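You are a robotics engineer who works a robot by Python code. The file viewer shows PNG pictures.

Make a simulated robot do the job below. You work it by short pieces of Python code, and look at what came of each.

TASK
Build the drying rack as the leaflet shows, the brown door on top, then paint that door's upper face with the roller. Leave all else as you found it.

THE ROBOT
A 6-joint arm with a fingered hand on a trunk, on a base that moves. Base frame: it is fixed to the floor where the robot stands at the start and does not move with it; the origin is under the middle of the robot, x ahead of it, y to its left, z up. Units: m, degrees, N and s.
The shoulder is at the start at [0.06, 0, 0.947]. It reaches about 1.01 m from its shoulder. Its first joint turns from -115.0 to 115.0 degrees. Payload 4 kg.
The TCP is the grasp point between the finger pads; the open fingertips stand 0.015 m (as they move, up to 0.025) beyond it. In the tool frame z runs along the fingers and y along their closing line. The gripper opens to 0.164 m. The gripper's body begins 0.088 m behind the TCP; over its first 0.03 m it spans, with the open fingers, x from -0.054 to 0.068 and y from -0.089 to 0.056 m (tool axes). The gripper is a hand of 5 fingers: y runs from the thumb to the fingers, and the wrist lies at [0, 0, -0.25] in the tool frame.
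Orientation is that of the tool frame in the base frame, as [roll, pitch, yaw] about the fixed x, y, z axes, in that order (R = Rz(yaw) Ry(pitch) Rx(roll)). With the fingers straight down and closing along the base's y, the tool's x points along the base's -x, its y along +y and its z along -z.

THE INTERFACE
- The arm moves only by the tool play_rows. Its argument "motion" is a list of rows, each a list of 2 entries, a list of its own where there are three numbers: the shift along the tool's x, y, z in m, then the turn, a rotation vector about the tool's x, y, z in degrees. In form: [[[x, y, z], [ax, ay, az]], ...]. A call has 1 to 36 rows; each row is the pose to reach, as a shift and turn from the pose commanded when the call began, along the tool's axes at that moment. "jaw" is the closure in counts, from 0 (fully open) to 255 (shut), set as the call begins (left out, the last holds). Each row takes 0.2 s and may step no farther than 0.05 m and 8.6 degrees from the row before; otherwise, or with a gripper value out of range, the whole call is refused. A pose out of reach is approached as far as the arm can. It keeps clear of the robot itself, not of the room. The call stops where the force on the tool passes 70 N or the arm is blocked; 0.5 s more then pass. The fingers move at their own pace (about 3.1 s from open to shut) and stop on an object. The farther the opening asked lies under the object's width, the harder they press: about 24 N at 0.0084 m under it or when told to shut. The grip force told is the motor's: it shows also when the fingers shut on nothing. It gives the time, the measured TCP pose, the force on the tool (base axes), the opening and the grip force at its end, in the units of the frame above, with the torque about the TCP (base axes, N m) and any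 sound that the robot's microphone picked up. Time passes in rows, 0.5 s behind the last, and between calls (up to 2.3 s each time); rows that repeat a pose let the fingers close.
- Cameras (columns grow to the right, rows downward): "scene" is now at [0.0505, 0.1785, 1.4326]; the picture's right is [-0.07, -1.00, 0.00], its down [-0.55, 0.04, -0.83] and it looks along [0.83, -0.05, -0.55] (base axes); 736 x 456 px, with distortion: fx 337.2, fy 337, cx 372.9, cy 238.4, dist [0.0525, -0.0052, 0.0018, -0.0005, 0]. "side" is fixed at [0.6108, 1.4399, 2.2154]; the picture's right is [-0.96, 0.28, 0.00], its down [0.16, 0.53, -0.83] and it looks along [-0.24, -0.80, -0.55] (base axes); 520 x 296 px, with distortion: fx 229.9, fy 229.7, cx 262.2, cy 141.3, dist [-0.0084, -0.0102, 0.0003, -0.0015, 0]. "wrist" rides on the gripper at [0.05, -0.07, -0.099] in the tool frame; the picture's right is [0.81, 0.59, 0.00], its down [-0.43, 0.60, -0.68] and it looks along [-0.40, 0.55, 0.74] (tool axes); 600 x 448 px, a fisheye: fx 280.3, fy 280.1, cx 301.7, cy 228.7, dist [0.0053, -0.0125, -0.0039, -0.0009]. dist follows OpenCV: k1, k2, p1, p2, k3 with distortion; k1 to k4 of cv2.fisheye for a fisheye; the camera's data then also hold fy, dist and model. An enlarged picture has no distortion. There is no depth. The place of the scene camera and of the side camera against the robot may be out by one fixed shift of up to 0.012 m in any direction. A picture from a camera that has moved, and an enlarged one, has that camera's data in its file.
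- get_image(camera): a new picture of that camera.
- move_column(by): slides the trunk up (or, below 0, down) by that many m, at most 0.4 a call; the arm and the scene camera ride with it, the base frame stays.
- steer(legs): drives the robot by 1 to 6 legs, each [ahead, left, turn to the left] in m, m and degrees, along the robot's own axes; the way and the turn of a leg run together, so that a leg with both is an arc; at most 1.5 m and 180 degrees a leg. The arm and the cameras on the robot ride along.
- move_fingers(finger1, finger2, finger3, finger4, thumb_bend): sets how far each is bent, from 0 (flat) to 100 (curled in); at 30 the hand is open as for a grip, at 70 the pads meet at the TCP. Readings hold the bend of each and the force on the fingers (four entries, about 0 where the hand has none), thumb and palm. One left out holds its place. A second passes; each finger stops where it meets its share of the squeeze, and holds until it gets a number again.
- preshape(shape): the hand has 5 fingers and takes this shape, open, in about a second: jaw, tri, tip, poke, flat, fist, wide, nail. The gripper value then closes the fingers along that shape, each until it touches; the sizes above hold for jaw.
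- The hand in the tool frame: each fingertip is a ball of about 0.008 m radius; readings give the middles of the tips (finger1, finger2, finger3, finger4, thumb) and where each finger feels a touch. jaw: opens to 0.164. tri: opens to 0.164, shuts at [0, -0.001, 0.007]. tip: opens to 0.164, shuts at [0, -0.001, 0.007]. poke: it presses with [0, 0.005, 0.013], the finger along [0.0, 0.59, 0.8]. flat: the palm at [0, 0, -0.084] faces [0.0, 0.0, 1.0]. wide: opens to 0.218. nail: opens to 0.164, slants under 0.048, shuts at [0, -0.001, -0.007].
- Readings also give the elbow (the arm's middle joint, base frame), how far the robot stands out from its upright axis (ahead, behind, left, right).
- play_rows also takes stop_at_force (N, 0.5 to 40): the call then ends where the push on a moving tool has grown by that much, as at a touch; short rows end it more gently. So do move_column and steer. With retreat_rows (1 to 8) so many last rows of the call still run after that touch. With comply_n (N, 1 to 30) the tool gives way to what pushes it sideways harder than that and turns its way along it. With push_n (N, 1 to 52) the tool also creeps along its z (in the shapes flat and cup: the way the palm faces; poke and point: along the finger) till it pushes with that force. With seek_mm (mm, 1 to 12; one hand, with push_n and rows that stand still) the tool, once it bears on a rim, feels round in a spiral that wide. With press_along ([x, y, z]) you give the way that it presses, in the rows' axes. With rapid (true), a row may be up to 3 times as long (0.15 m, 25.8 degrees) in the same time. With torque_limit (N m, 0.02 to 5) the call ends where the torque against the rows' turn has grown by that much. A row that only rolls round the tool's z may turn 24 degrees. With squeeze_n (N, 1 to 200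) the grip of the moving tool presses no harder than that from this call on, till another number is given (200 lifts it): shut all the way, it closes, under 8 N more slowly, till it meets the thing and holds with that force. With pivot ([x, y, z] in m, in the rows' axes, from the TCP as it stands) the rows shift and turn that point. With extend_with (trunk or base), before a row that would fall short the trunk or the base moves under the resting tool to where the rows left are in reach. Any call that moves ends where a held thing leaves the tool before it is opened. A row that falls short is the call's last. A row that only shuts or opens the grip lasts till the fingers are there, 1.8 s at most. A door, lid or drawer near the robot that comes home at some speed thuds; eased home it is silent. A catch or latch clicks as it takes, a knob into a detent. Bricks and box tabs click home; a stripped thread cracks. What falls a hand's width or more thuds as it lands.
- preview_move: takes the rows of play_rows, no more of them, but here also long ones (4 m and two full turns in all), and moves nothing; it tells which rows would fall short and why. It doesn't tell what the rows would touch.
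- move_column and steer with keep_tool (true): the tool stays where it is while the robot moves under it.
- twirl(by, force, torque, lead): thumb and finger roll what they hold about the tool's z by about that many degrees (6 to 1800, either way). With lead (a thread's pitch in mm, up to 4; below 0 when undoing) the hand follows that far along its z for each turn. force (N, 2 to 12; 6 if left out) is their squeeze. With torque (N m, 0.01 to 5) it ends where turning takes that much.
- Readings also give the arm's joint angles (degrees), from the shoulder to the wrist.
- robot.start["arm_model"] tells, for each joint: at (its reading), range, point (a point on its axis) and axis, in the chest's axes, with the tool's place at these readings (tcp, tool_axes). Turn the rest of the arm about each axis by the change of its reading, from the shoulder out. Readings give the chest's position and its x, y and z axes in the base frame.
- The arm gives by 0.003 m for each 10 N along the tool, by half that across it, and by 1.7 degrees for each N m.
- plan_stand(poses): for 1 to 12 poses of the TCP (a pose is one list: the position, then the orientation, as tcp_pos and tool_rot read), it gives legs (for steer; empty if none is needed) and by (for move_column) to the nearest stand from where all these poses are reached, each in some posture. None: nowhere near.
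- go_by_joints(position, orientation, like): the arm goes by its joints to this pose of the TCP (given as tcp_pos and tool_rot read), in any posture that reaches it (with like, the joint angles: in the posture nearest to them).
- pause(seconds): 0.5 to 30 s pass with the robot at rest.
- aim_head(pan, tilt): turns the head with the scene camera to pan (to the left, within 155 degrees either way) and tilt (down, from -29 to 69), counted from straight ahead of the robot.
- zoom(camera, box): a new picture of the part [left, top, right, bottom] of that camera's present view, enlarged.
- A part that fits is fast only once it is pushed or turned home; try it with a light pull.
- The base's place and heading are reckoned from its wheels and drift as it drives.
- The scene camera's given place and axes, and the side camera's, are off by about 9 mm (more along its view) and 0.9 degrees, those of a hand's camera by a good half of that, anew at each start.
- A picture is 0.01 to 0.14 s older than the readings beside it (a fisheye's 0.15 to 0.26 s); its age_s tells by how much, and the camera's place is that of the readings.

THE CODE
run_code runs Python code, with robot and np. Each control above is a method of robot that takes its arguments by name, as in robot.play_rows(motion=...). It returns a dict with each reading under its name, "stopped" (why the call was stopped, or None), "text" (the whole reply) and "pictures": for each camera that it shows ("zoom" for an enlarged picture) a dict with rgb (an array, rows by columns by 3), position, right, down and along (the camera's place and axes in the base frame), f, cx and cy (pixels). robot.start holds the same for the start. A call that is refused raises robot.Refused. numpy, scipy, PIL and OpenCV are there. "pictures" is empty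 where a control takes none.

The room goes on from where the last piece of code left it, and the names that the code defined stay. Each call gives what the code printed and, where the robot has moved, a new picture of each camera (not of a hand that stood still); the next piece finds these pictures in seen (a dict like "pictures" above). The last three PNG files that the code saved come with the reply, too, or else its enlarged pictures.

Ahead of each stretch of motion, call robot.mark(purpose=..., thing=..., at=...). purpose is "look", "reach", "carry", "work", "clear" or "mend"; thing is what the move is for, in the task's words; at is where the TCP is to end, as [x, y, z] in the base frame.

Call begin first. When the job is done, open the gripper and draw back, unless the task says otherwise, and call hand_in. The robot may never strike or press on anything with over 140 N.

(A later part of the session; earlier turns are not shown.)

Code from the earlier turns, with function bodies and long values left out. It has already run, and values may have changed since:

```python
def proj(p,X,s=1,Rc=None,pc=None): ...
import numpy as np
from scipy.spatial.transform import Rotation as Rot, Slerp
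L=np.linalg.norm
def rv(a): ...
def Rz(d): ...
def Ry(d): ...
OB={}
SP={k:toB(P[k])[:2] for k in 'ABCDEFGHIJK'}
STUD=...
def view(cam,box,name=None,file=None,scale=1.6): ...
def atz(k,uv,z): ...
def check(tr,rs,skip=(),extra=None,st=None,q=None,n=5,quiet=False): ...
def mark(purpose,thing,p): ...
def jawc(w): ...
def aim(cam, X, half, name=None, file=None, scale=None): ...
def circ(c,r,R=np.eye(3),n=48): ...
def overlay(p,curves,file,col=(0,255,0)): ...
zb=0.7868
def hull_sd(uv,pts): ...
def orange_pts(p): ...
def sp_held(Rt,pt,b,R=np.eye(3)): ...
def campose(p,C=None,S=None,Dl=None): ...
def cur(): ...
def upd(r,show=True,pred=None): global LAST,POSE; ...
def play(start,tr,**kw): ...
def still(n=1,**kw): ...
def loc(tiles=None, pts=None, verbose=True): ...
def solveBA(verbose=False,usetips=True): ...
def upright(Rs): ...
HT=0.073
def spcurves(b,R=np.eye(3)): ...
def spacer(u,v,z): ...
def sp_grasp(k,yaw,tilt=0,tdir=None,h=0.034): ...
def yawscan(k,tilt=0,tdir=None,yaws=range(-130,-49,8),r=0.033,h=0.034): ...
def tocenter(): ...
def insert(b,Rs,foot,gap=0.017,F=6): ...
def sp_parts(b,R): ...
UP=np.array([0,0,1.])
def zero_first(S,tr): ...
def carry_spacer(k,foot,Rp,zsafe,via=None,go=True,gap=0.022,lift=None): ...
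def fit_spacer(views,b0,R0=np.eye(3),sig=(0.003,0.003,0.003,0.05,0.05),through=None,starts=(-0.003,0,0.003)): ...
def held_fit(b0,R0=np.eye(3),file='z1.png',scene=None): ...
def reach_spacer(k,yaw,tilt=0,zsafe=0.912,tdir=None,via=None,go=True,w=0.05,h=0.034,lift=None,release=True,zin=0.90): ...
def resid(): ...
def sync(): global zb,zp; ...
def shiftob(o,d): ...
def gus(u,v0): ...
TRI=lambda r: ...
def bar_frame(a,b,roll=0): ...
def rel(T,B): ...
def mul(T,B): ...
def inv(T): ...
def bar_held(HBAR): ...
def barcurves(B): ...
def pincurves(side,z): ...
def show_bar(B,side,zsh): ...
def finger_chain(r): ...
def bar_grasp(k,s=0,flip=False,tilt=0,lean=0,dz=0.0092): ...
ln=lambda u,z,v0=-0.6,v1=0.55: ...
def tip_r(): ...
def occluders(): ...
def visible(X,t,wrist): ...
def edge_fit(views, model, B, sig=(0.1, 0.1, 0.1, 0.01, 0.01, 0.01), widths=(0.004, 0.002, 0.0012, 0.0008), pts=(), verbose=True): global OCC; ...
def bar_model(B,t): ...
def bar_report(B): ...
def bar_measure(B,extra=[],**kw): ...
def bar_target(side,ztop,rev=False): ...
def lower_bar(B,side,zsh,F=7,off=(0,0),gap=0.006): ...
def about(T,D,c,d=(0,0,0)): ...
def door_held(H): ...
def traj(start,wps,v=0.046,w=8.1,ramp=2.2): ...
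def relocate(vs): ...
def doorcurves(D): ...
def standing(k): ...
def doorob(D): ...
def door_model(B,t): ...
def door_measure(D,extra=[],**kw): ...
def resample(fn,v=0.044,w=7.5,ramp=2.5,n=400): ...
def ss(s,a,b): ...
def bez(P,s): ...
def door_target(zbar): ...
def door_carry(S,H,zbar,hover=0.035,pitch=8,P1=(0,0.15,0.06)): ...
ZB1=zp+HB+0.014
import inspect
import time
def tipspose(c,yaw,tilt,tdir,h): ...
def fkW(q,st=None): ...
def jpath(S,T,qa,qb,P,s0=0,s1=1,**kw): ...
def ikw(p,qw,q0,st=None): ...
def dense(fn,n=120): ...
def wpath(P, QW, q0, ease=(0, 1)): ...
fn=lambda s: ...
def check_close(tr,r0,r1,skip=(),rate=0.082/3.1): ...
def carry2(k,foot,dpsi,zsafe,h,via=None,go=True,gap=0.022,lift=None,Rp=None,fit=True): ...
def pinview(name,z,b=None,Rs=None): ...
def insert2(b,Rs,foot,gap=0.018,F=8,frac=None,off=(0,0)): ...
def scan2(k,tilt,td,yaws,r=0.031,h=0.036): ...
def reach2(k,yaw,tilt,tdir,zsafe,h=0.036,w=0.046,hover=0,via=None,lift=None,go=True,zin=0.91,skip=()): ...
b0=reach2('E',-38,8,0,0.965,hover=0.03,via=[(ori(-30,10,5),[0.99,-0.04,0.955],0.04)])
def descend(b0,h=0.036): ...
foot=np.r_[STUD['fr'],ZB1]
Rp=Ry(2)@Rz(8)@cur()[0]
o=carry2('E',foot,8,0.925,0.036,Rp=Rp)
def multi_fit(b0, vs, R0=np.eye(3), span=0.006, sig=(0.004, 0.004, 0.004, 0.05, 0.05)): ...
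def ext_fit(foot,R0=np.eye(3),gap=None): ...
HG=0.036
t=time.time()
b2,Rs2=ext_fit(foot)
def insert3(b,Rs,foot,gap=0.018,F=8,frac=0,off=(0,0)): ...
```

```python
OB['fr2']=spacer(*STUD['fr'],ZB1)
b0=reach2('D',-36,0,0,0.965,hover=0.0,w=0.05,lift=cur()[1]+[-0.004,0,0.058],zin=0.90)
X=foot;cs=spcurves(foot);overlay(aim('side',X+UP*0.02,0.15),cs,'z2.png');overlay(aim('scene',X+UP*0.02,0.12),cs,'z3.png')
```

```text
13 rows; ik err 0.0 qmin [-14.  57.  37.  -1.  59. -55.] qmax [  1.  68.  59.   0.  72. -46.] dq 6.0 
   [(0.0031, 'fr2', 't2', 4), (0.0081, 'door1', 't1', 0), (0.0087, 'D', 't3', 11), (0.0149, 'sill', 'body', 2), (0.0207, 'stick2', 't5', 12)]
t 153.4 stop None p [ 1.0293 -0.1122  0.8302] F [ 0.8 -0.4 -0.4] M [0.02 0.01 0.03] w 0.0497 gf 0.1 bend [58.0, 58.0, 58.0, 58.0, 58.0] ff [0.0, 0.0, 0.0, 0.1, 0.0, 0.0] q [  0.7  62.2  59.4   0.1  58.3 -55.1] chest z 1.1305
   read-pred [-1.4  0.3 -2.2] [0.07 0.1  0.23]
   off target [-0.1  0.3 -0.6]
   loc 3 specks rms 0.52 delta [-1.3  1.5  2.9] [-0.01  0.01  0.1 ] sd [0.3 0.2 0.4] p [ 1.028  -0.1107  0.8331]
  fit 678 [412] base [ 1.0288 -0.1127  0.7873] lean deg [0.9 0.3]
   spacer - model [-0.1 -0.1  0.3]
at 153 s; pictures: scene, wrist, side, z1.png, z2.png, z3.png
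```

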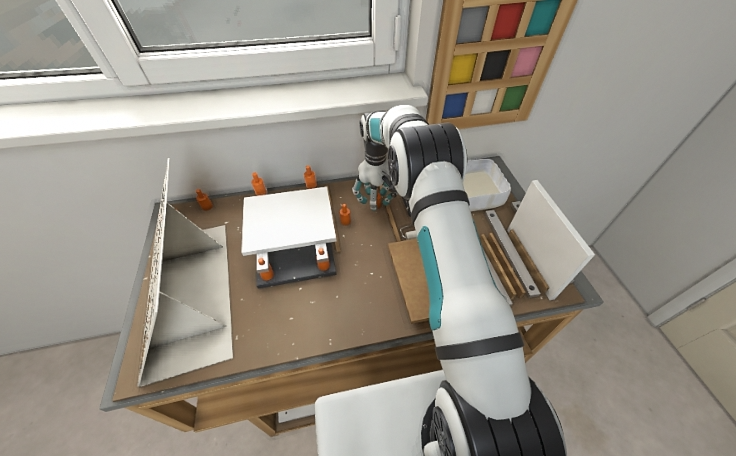

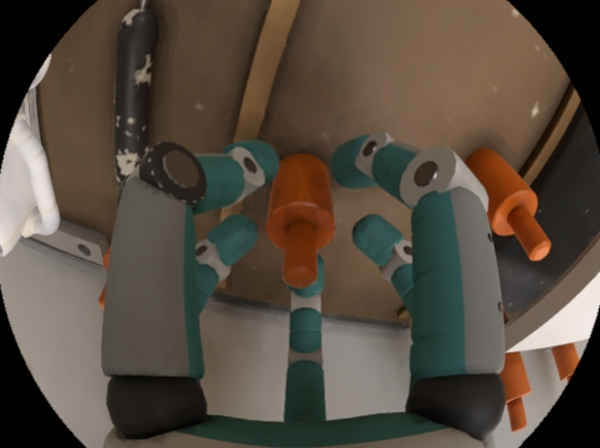

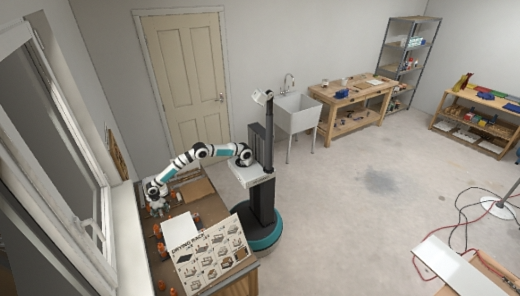

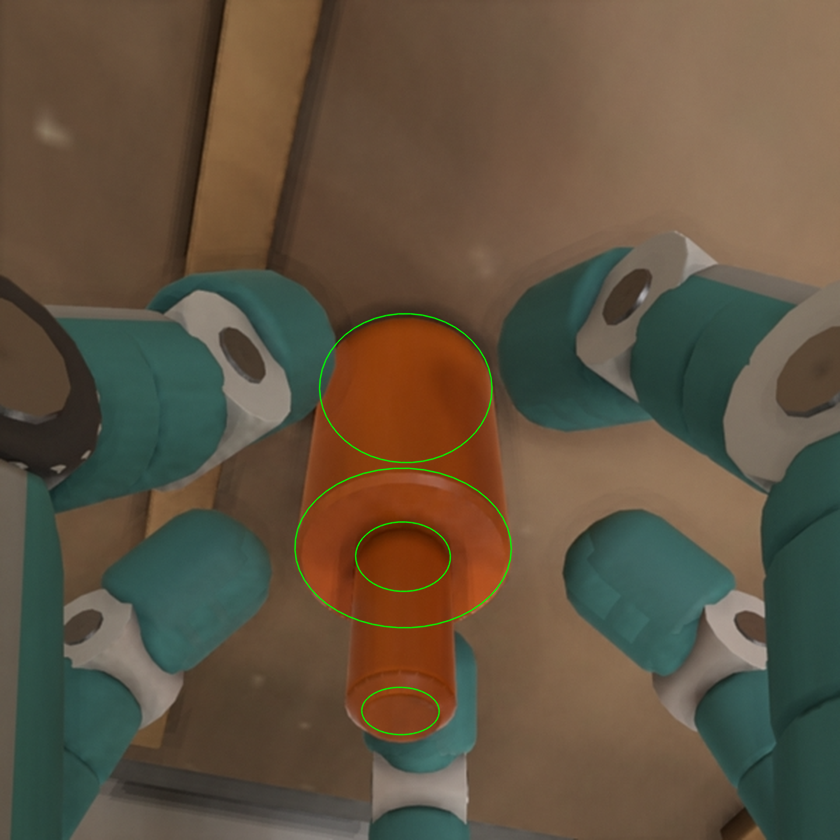

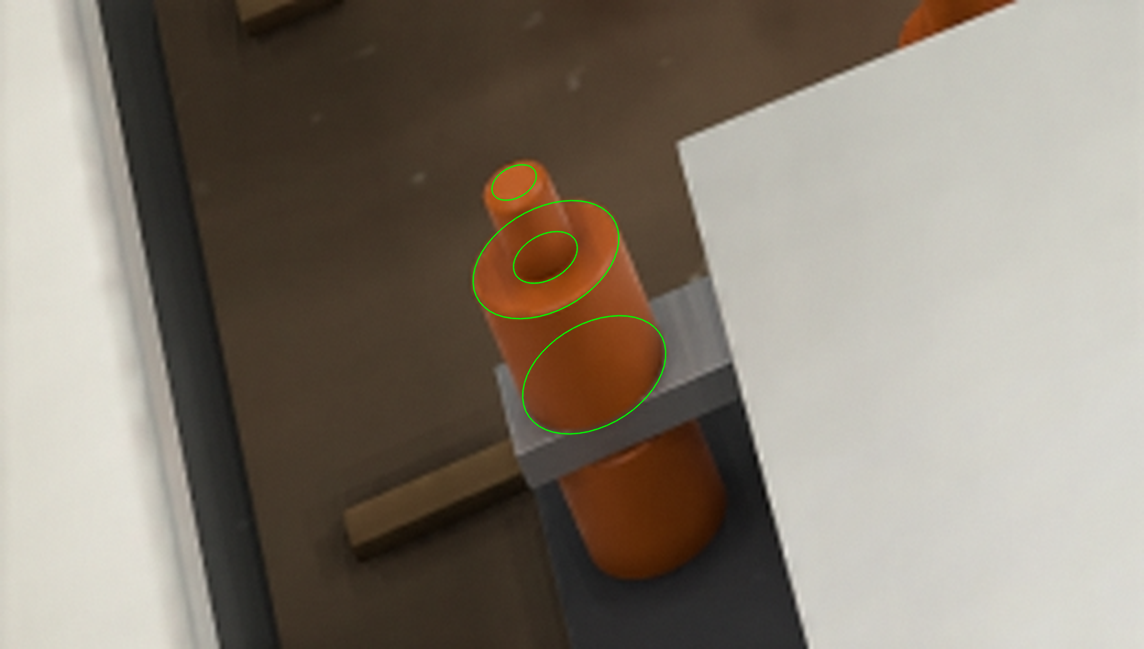

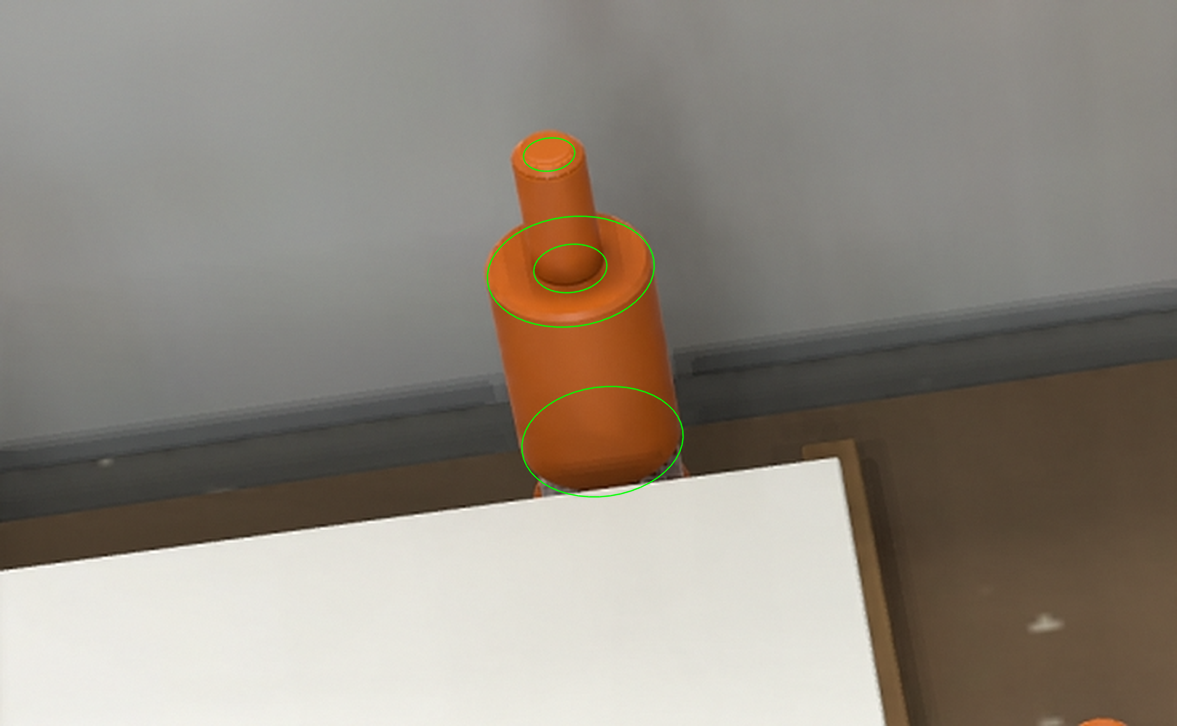

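```python
foot=np.r_[STUD['nl'],ZB1];HG=0.0385
o=carry2('D',foot,10,0.945,HG,fit=False)
if o: b,Rs=o;print('wrist-foot',((b-foot)*1000).round(1));b2,Rs2=ext_fit(foot)
```

```text
centre by [ 1.  -2.  -0.7]
13 rows; ik err 0.0 qmin [-34.  35.  60.  -0.  53. -55.] qmax [  1.  58.  91.   0.  67. -30.] dq 7.0 
   [(0.0076, 'nl1', 'held', 12), (0.0176, 'door1', 'held', 9), (0.022, 'bl1', 'held', 12), (0.0333, 'br1', 'held', 7), (0.0402, 'F', 'held', 5)]
t 156.0 stop stopped in row 8: the held thing left the tool; the commanded pose is now the measured one p [ 1.0082 -0.078   0.9394] F [-0.4  0.5  0.4] M [ 0.01 -0.    0.01] w 0.0113 gf 0.0 bend [67.0, 66.0, 67.0, 67.0, 68.0] ff [0.1, 0.1, 0.0, 0.0, 0.0, 0.0] q [ -2.2  49.4  66.2   0.   64.5 -53.1] chest z 1.1305
   >> ['heard: thud', 'stopped in row 8: the held thing left the tool; the commanded pose is now the measured one']
   off target [ 189.1 -304.8    7.2]
   loc 4 specks rms 0.57 delta [-0.8  0.2 -0.6] [ 0.12  0.09 -0.02] sd [0.6 0.6 0.3] p [ 1.0074 -0.0778  0.9387]
Traceback (most recent call last):
  File "code104", line 2, in <module>
    o=carry2('D',foot,10,0.945,HG,fit=False)
  File "code93", line 14, in carry2
    return held_fit(pt+Rt@hb,Rt@G[0].T@(Rz(-dpsi)))
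  File "code33", line 2, in held_fit
    Rt,pt,T=tocenter();vs=[view('wrist',[190,110,420,340],None,None,1.8)]
            ~~~~~~~~^^
KeyError: 'touch'
at 156 s; pictures: scene, wrist, side, 460_zoom.png, 461_zoom.png, 462_zoom.png
```

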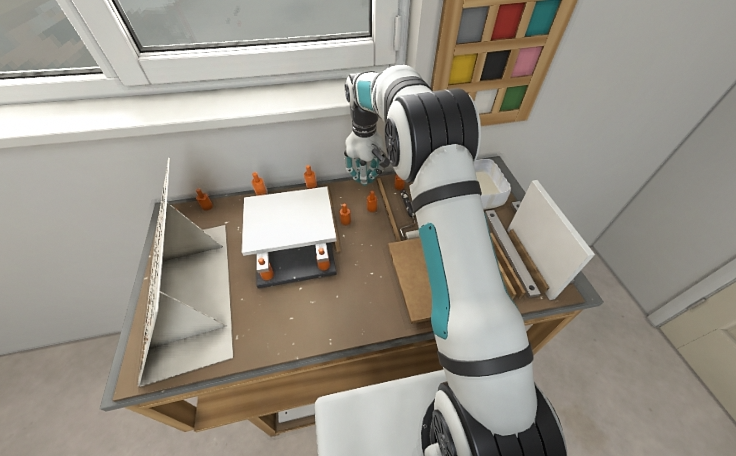

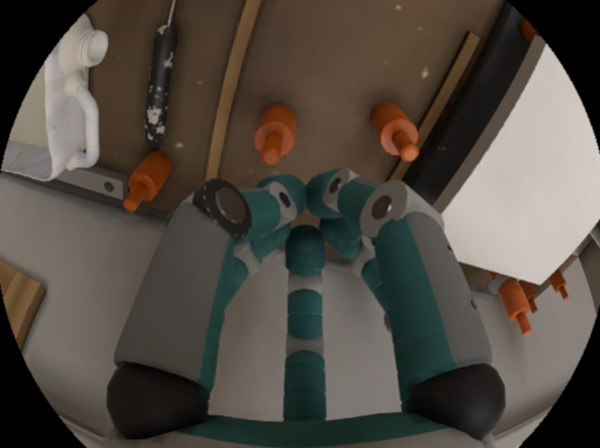

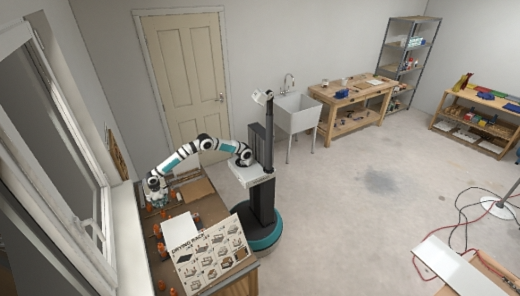

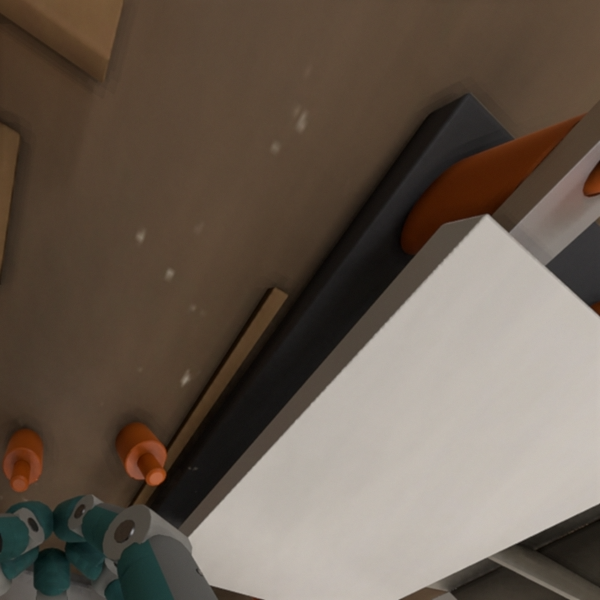

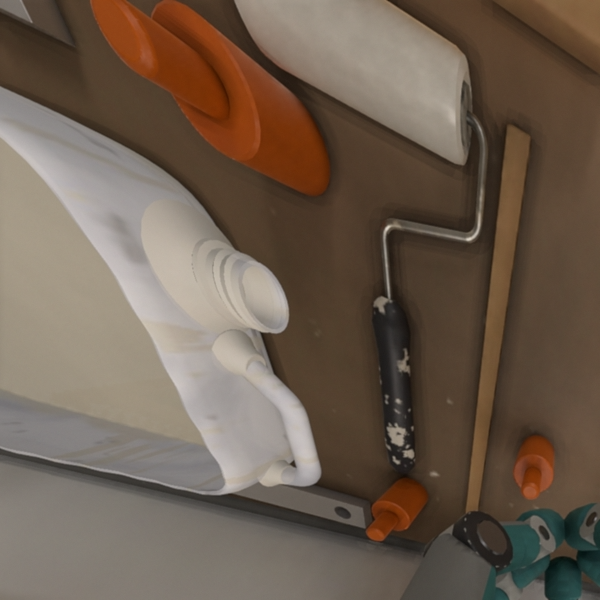

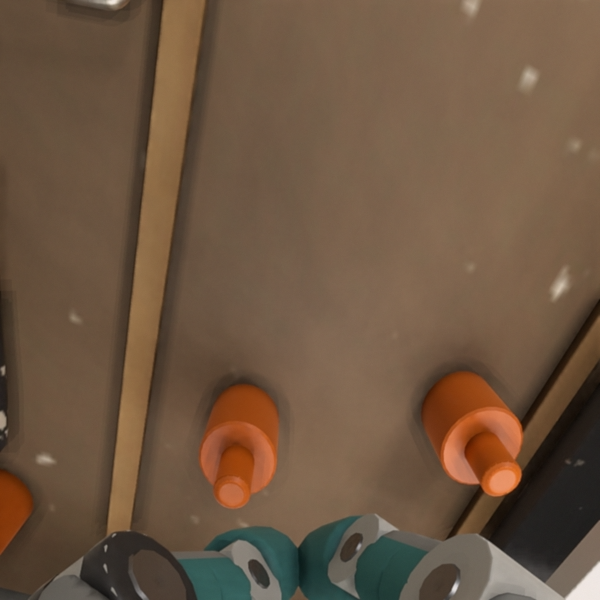

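```python
X=np.r_[1.025,-0.10,zb]
vs=[aim('scene',X+UP*0.03,0.12,'s1'),aim('side',X+UP*0.03,0.15,'s2'),view('wrist',[200,60,400,240],'s3',None,1.4)]
for p,f in zip(vs,['z1.png','z2.png','z3.png']): overlay(p,spcurves(np.r_[1.029,-0.1126,zb])+spcurves(np.r_[SP['F'],zb]),f)
```

```text
at 156 s; pictures: z1.png, z2.png, z3.png
```

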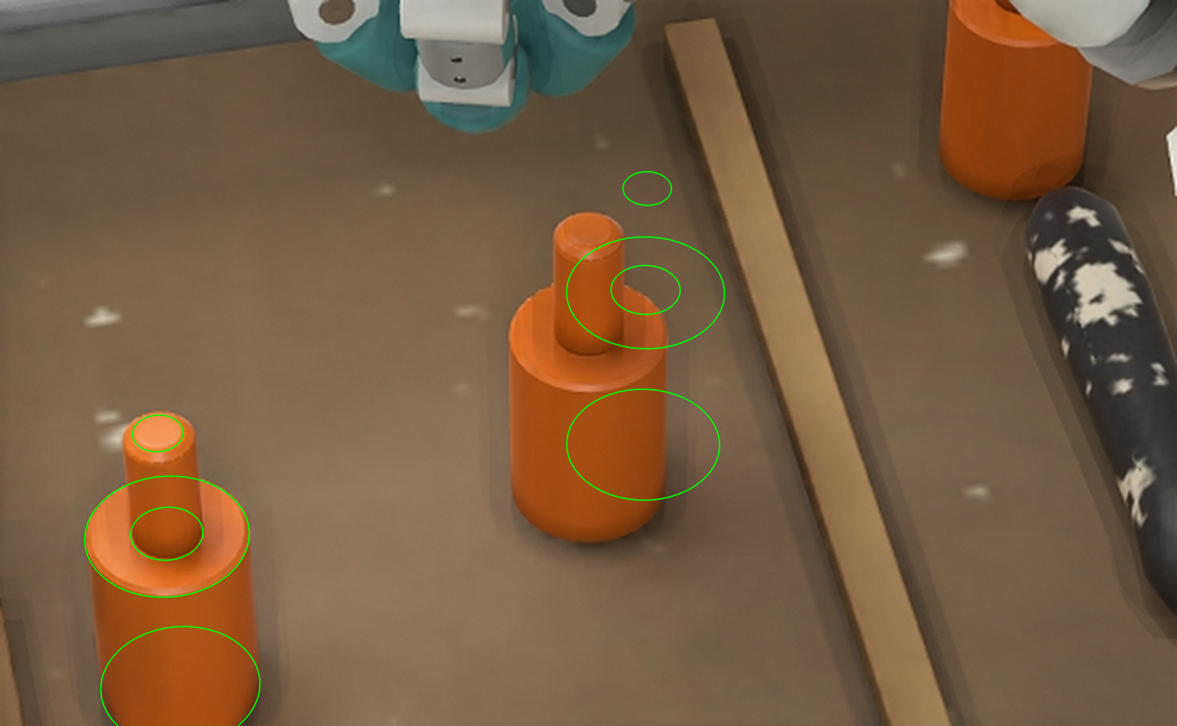

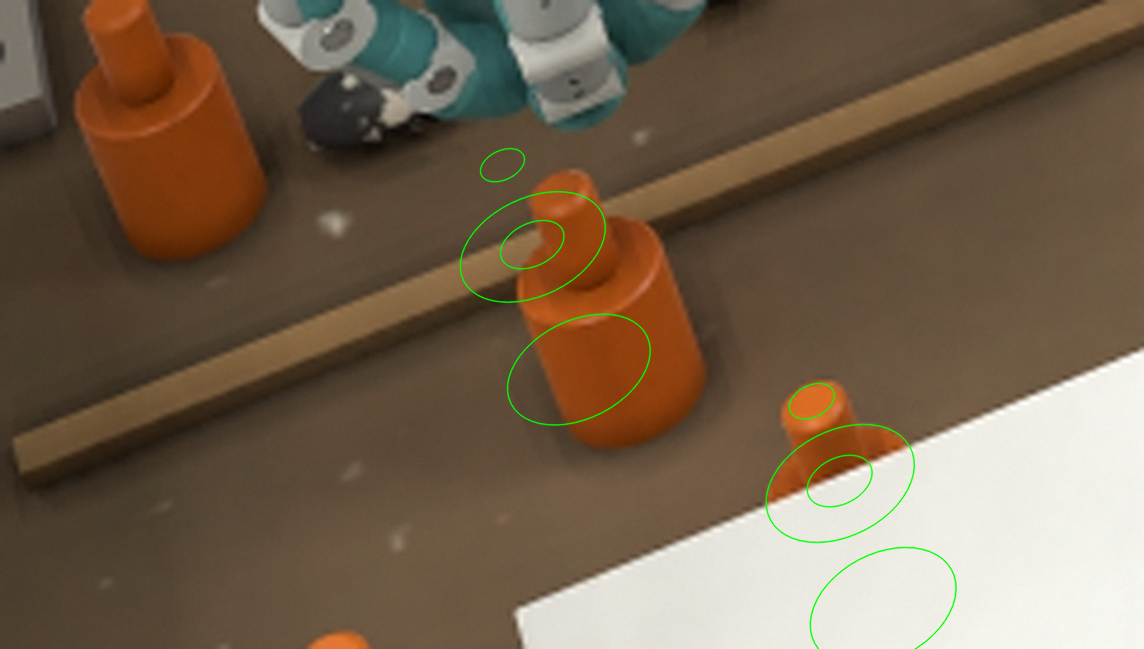

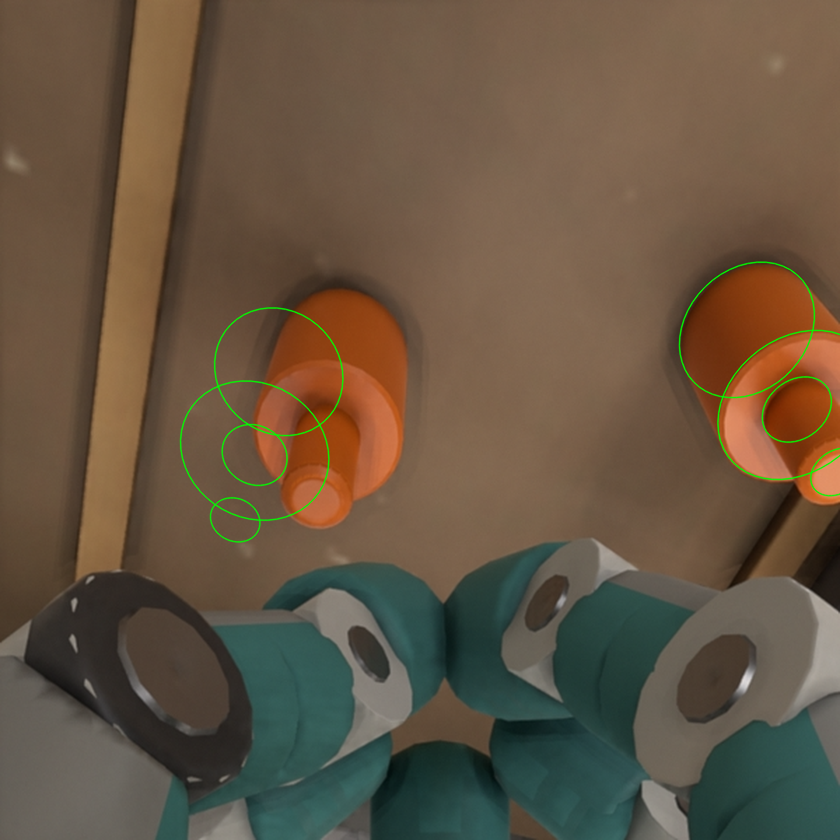

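```python
x0=atz('s1',(587,232),zb+HT);b0,_=fit_spacer(vs,np.r_[x0[:2],zb],sig=(0.003,0.003,0.0005,0.002,0.002))
SP['D']=b0[:2].copy();OB['D']=spacer(*SP['D'],zb)
S=cur();HG=0.031;Rg,pg=sp_grasp('D',-36,0,0,HG)
tr=traj(S,[(Rg,pg+UP*0.065,0.02,0.02),(Rg,pg,0,0.022)])
e,bb,_=check(tr,0.033)
print(len(tr),[t[1].round(3) for t in tr[:5]])
mark('mend','spacer',pg)
play(S,tr,jaw=jawc(0.05));loc()
p=view('wrist',[190,80,420,310],None,None,1.4);b0,_=fit_spacer([p],np.r_[SP['D'],zb],sig=(0.003,0.003,0.003,0.003,0.003));overlay(p,spcurves(b0),'z1.png')
Rt,pt=cur();print(((pt+Rt[:,2]*0.007-b0)*1000).round(1))
```

```text
fit 1254 [299, 139, 240] base [ 1.0189 -0.0988  0.7872] lean deg [0.2 0. ]
8 rows; ik err 0.0 qmin [ -2.  50.  63.  -0.  56. -54.] qmax [ -0.  61.  66.   0.  64. -53.] dq 2.0 
   [(0.0087, 'D', 't1', 6), (0.0217, 'bench', 't1', 7), (0.0226, 'stick2', 't5', 7), (0.0296, 'F', 'f2', 7), (0.0563, 'B', 'f4', 7)]
8 [array([ 1.008, -0.08 ,  0.935]), array([ 1.011, -0.085,  0.922]), array([ 1.015, -0.092,  0.905]), array([ 1.018, -0.097,  0.887]), array([ 1.019, -0.099,  0.866])]
t 158.3 stop None p [ 1.019  -0.0987  0.8254] F [-0.1 -0.4 -0.4] M [ 0.01  0.02 -0.02] w 0.0486 gf 0.0 bend [58.0, 58.0, 58.0, 58.0, 58.0] ff [0.1, 0.1, 0.0, 0.0, 0.0, 0.1] q [ -0.5  60.5  63.4  -0.3  55.8 -53.6] chest z 1.1305
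   read-pred [-2.2  0.6 -0.7] [-0.08 -0.01  0.07]
   off target [-0.4  0.2  0. ]
   loc 3 specks rms 0.58 delta [-1.   0.7  0.1] [-0.11  0.    0.09] sd [0.3 0.3 0.4] p [ 1.018  -0.0981  0.8255]
  fit 830 [456] base [ 1.0186 -0.0985  0.7874] lean deg [1.  0.2]
[-0.6  0.4 31.1]
at 158 s; pictures: scene, wrist, side, z1.png
```

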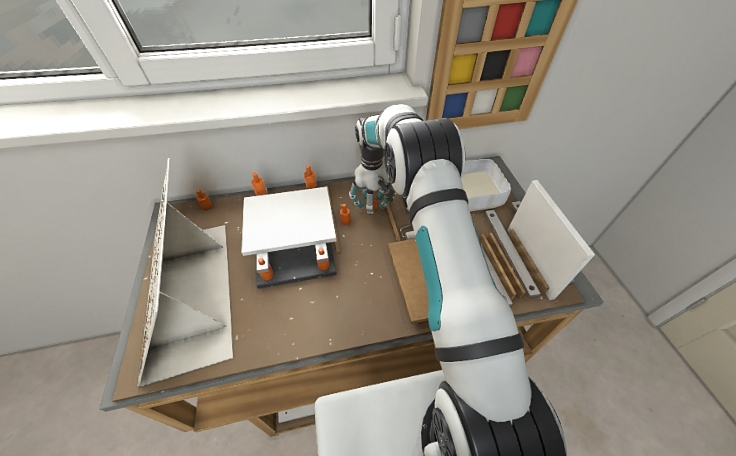

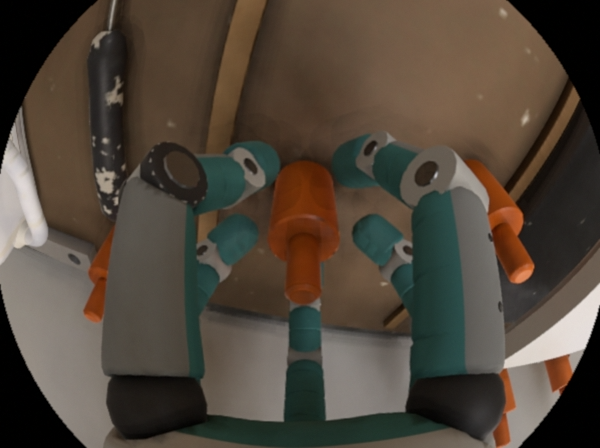

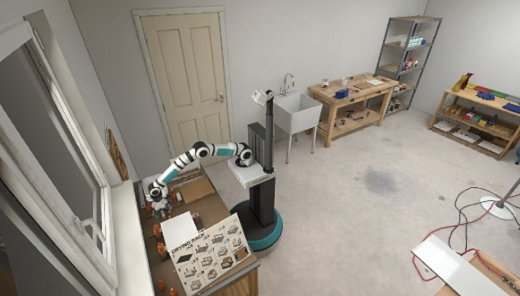

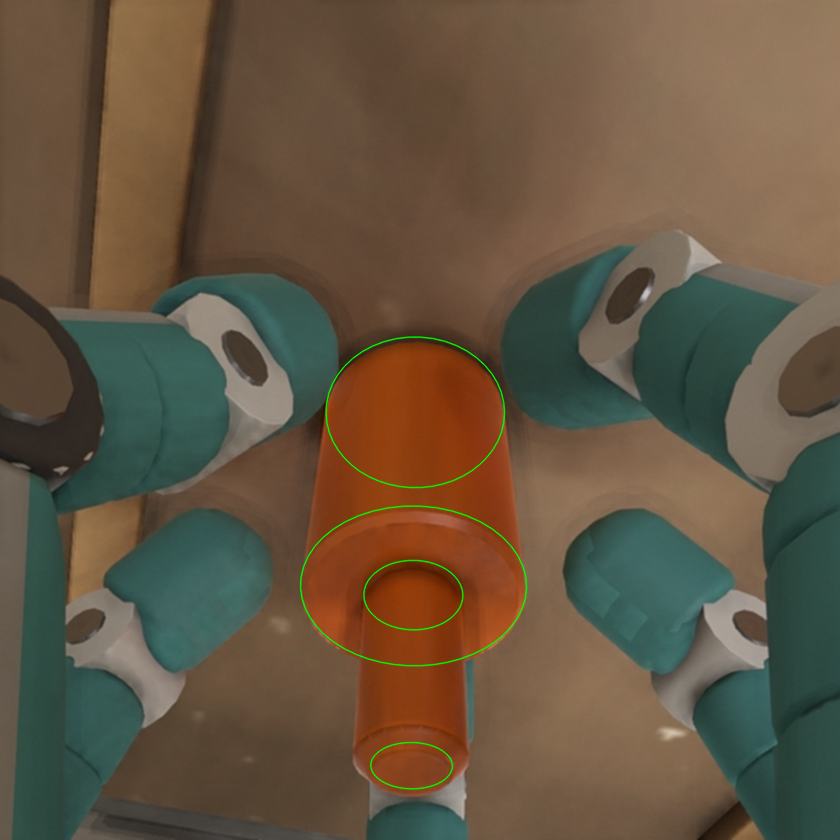

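```python
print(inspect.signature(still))
mark('reach','spacer',cur()[1])
S=cur();r=play(S,[S],jaw=255)
print(r['text'][:400])
```

```text
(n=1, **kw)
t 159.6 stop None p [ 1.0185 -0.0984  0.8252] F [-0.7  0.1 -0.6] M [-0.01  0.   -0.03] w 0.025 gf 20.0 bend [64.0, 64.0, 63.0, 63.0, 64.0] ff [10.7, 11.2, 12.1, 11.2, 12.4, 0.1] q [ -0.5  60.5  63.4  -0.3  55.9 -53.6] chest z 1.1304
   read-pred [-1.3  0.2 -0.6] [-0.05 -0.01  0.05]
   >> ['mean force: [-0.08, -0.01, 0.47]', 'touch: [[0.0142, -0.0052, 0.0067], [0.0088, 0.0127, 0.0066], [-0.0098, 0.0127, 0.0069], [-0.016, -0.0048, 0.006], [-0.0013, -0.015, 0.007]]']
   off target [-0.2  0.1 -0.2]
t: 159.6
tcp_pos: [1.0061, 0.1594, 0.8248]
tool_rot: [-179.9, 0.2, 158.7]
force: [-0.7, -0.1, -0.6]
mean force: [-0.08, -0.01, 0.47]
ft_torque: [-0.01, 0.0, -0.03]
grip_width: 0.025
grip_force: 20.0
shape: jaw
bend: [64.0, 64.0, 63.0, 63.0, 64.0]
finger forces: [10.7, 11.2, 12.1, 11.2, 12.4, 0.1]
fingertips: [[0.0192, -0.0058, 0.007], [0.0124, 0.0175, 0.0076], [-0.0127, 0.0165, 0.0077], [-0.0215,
at 160 s; pictures: scene, wrist, side
```

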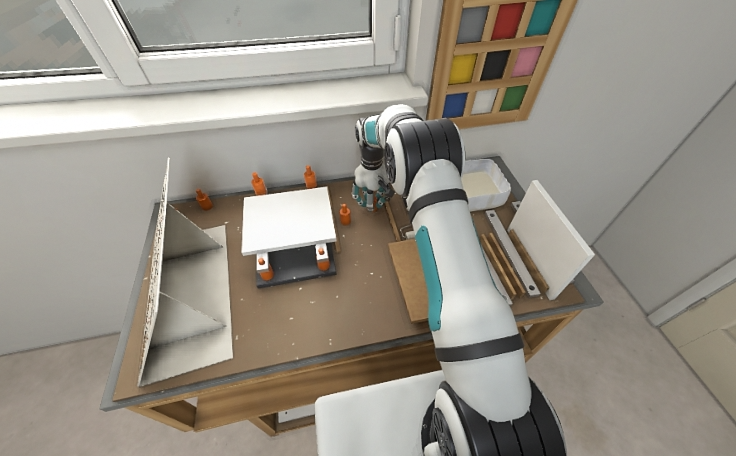

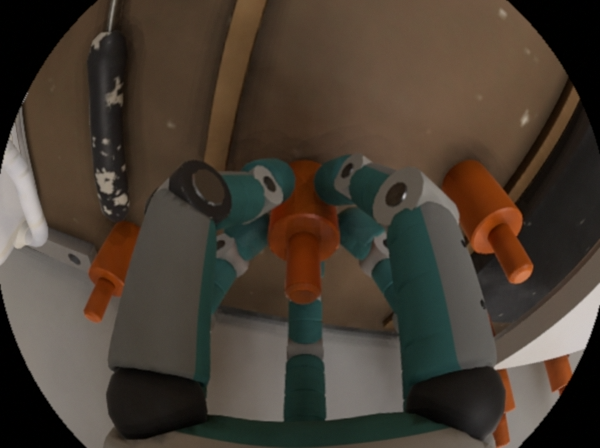

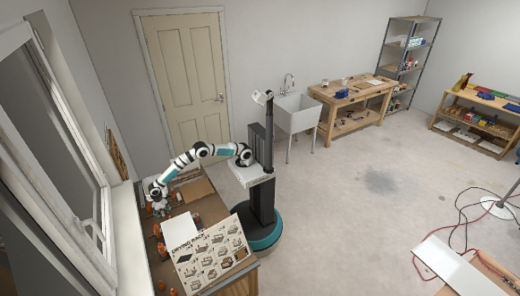

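```python
def carry3(k,foot,Rp,zsafe,via=None,go=True,gap=0.022,lift=None):
    S=cur();c=S[1]+S[0][:,2]*0.007;b0=np.r_[c[:2],zb];ob=OB.pop(k)
    ex=sp_held(*S,b0);hb=(b0-S[1])@S[0];hov=np.array(foot)+UP*gap-Rp@hb
    w=[(None,np.r_[S[1][:2],zsafe] if lift is None else lift,0.025)]+(via or [])+[(Rp,np.r_[hov[:2],max(zsafe-0.01,hov[2]+0.01)],0.04),(Rp,hov,0,0.03)]
    t=traj(S,w);e,bb,_=check(t[1:],0.022,extra=ex,skip=('bench',))
    if not go or e>0.5 or bb[0][0]<0.003: OB[k]=ob;print('NOT MOVED');return
    SP.pop(k);mark('carry','spacer',hov-UP*gap)
    r=play(S,t);loc();Rt,pt=cur()
    if r['stopped']: return
    return held_fit(pt+Rt@hb)
foot=np.r_[STUD['nl'],ZB1]
o=carry3('D',foot,Rz(10)@cur()[0],0.94)
if o: b,Rs=o;print('wrist-foot',((b-foot)*1000).round(1));b2,Rs2=ext_fit(foot)
```

```text
13 rows; ik err 0.0 qmin [-34.  36.  64.  -0.  52. -54.] qmax [ -0.  57.  91.  -0.  64. -30.] dq 6.0 
   [(0.0076, 'nl1', 'held', 12), (0.0182, 'door1', 'held', 9), (0.022, 'bl1', 'held', 12), (0.0346, 'br1', 'held', 7), (0.044, 'F', 'held', 5)]
t 162.9 stop None p [0.8211 0.2253 0.9246] F [ 0.  -0.2  0.1] M [-0.01  0.    0.01] w 0.025 gf 19.7 bend [65.0, 64.0, 63.0, 64.0, 64.0] ff [16.9, 18.3, 19.8, 18.0, 19.1, 0.0] q [-33.8  36.7  90.6  -0.4  52.4 -29.9] chest z 1.1298
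   read-pred [ 2.1 -2.7 -0.1] [-0.02 -0.23 -0.27]
   >> ['touch: [[0.0133, -0.0047, 0.0055], [0.0096, 0.013, 0.0071], [-0.0099, 0.014, 0.007], [-0.0168, -0.0034, 0.0056], [-0.0015, -0.0152, 0.0057]]']
   off target [ 1.5 -1.1  0.3]
   loc 3 specks rms 0.42 delta [ 1.7 -0.5  0.2] [-0.41 -0.04 -0.17] sd [0.5 0.4 0.8] p [0.8228 0.2249 0.9248]
  fit 439 [252] base [0.8245 0.2251 0.8845] lean deg [5.4 3.2]
  in hand [-1.1  1.3 40.3]
wrist-foot [ 5.4 -1.7 20.5]
  fit 157 [32, 56] base [0.8227 0.2193 0.8799] lean deg [1.3 4. ]
  tips-foot [ 3.7 -2.  22.9] ext-foot [ 3.6 -7.5 15.9]
at 163 s; pictures: scene, wrist, side, z2.png, z3.png, z1.png
```

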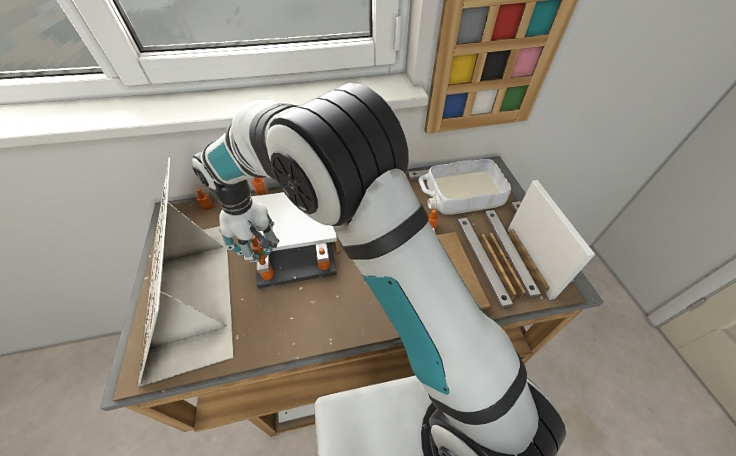

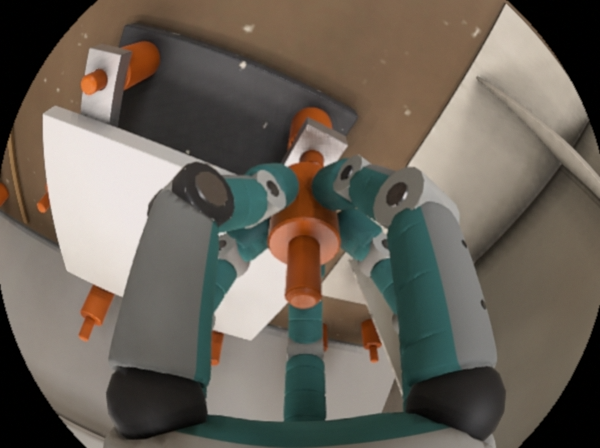

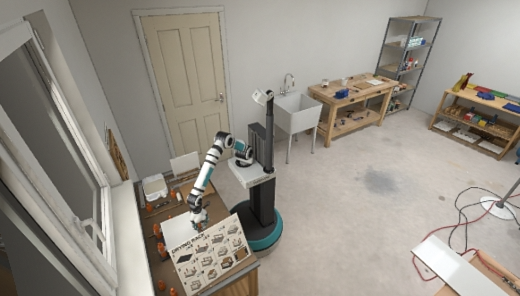

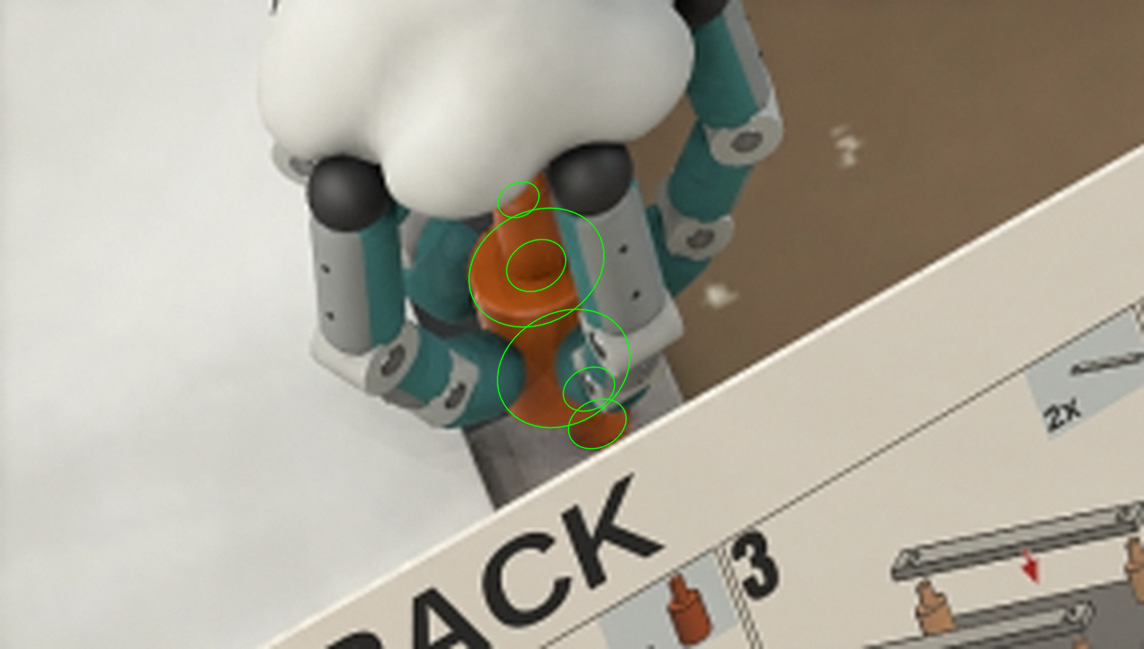

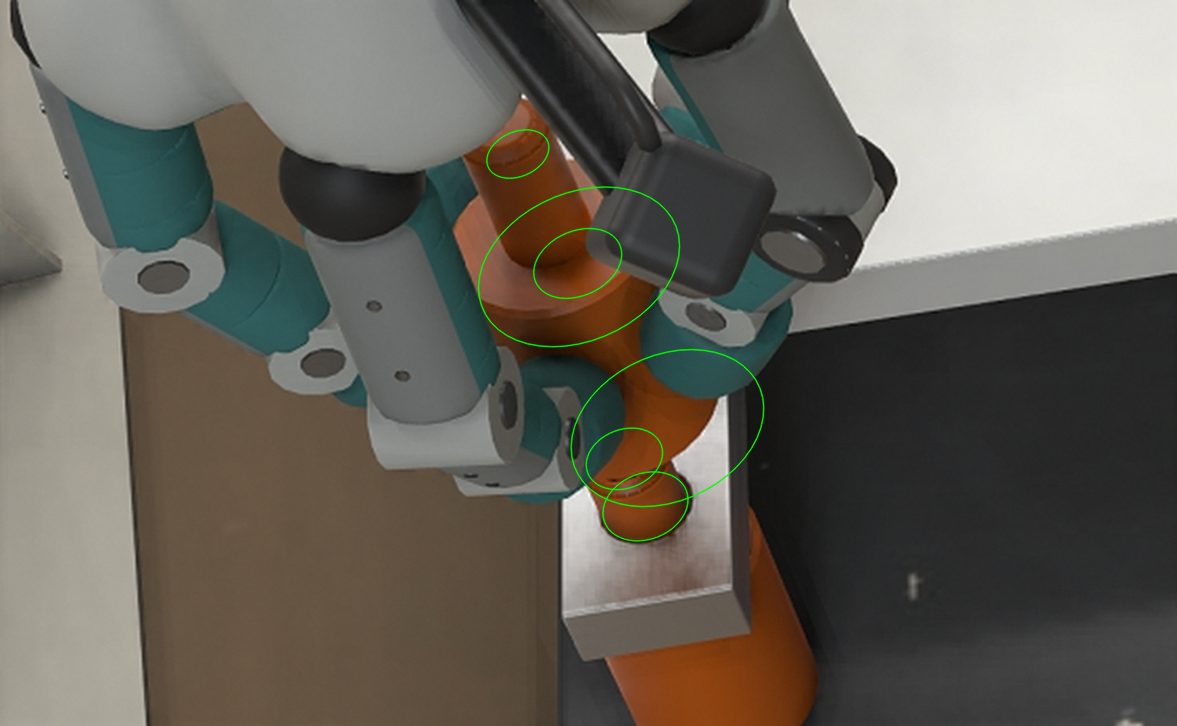

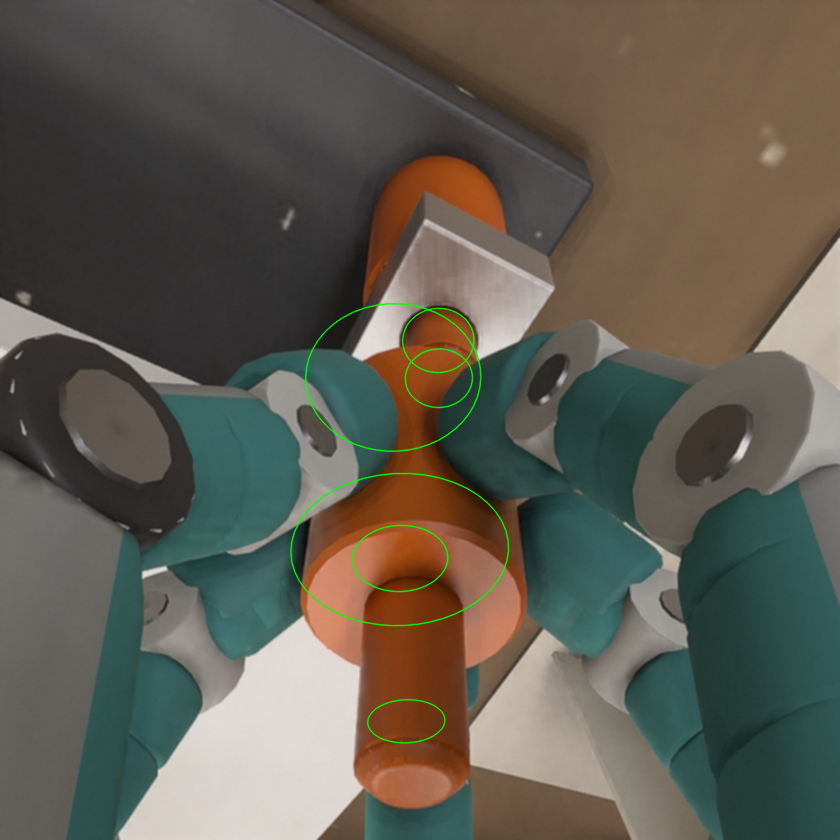

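```python
def all_fit(foot,R0=np.eye(3),sl=0.015):
    Rt,pt,T=tocenter();c=pt+Rt@T.mean(0);c0=c-R0[:,2]*HG
    X=foot+UP*0.04;vs=[view('wrist',[190,90,420,320],None,None,1.5),aim('side',X,0.15),aim('scene',X,0.1)]
    b2,Rs2=fit_spacer(vs,c0,R0,sig=(0.002,0.002,0.002,sl,sl),starts=(-0.002,0,0.002))
    cs=[circ(foot+UP*0.014,0.0062),circ(foot,0.007)]+spcurves(b2,Rs2)
    for p,f in zip(vs,['z1.png','z2.png','z3.png']): overlay(p,cs,f)
    print('  tips-foot',((c0-foot)*1000).round(1),'fit-foot',((b2-foot)*1000).round(1));return b2,Rs2
b2,Rs2=all_fit(foot)
```

```text
fit 404 [109, 39, 61] base [0.823  0.2253 0.8867] lean deg [1.8 1. ]
  tips-foot [ 4.9 -1.8 23.7] fit-foot [ 3.8 -1.5 22.7]
at 163 s; pictures: z1.png, z2.png, z3.png
```

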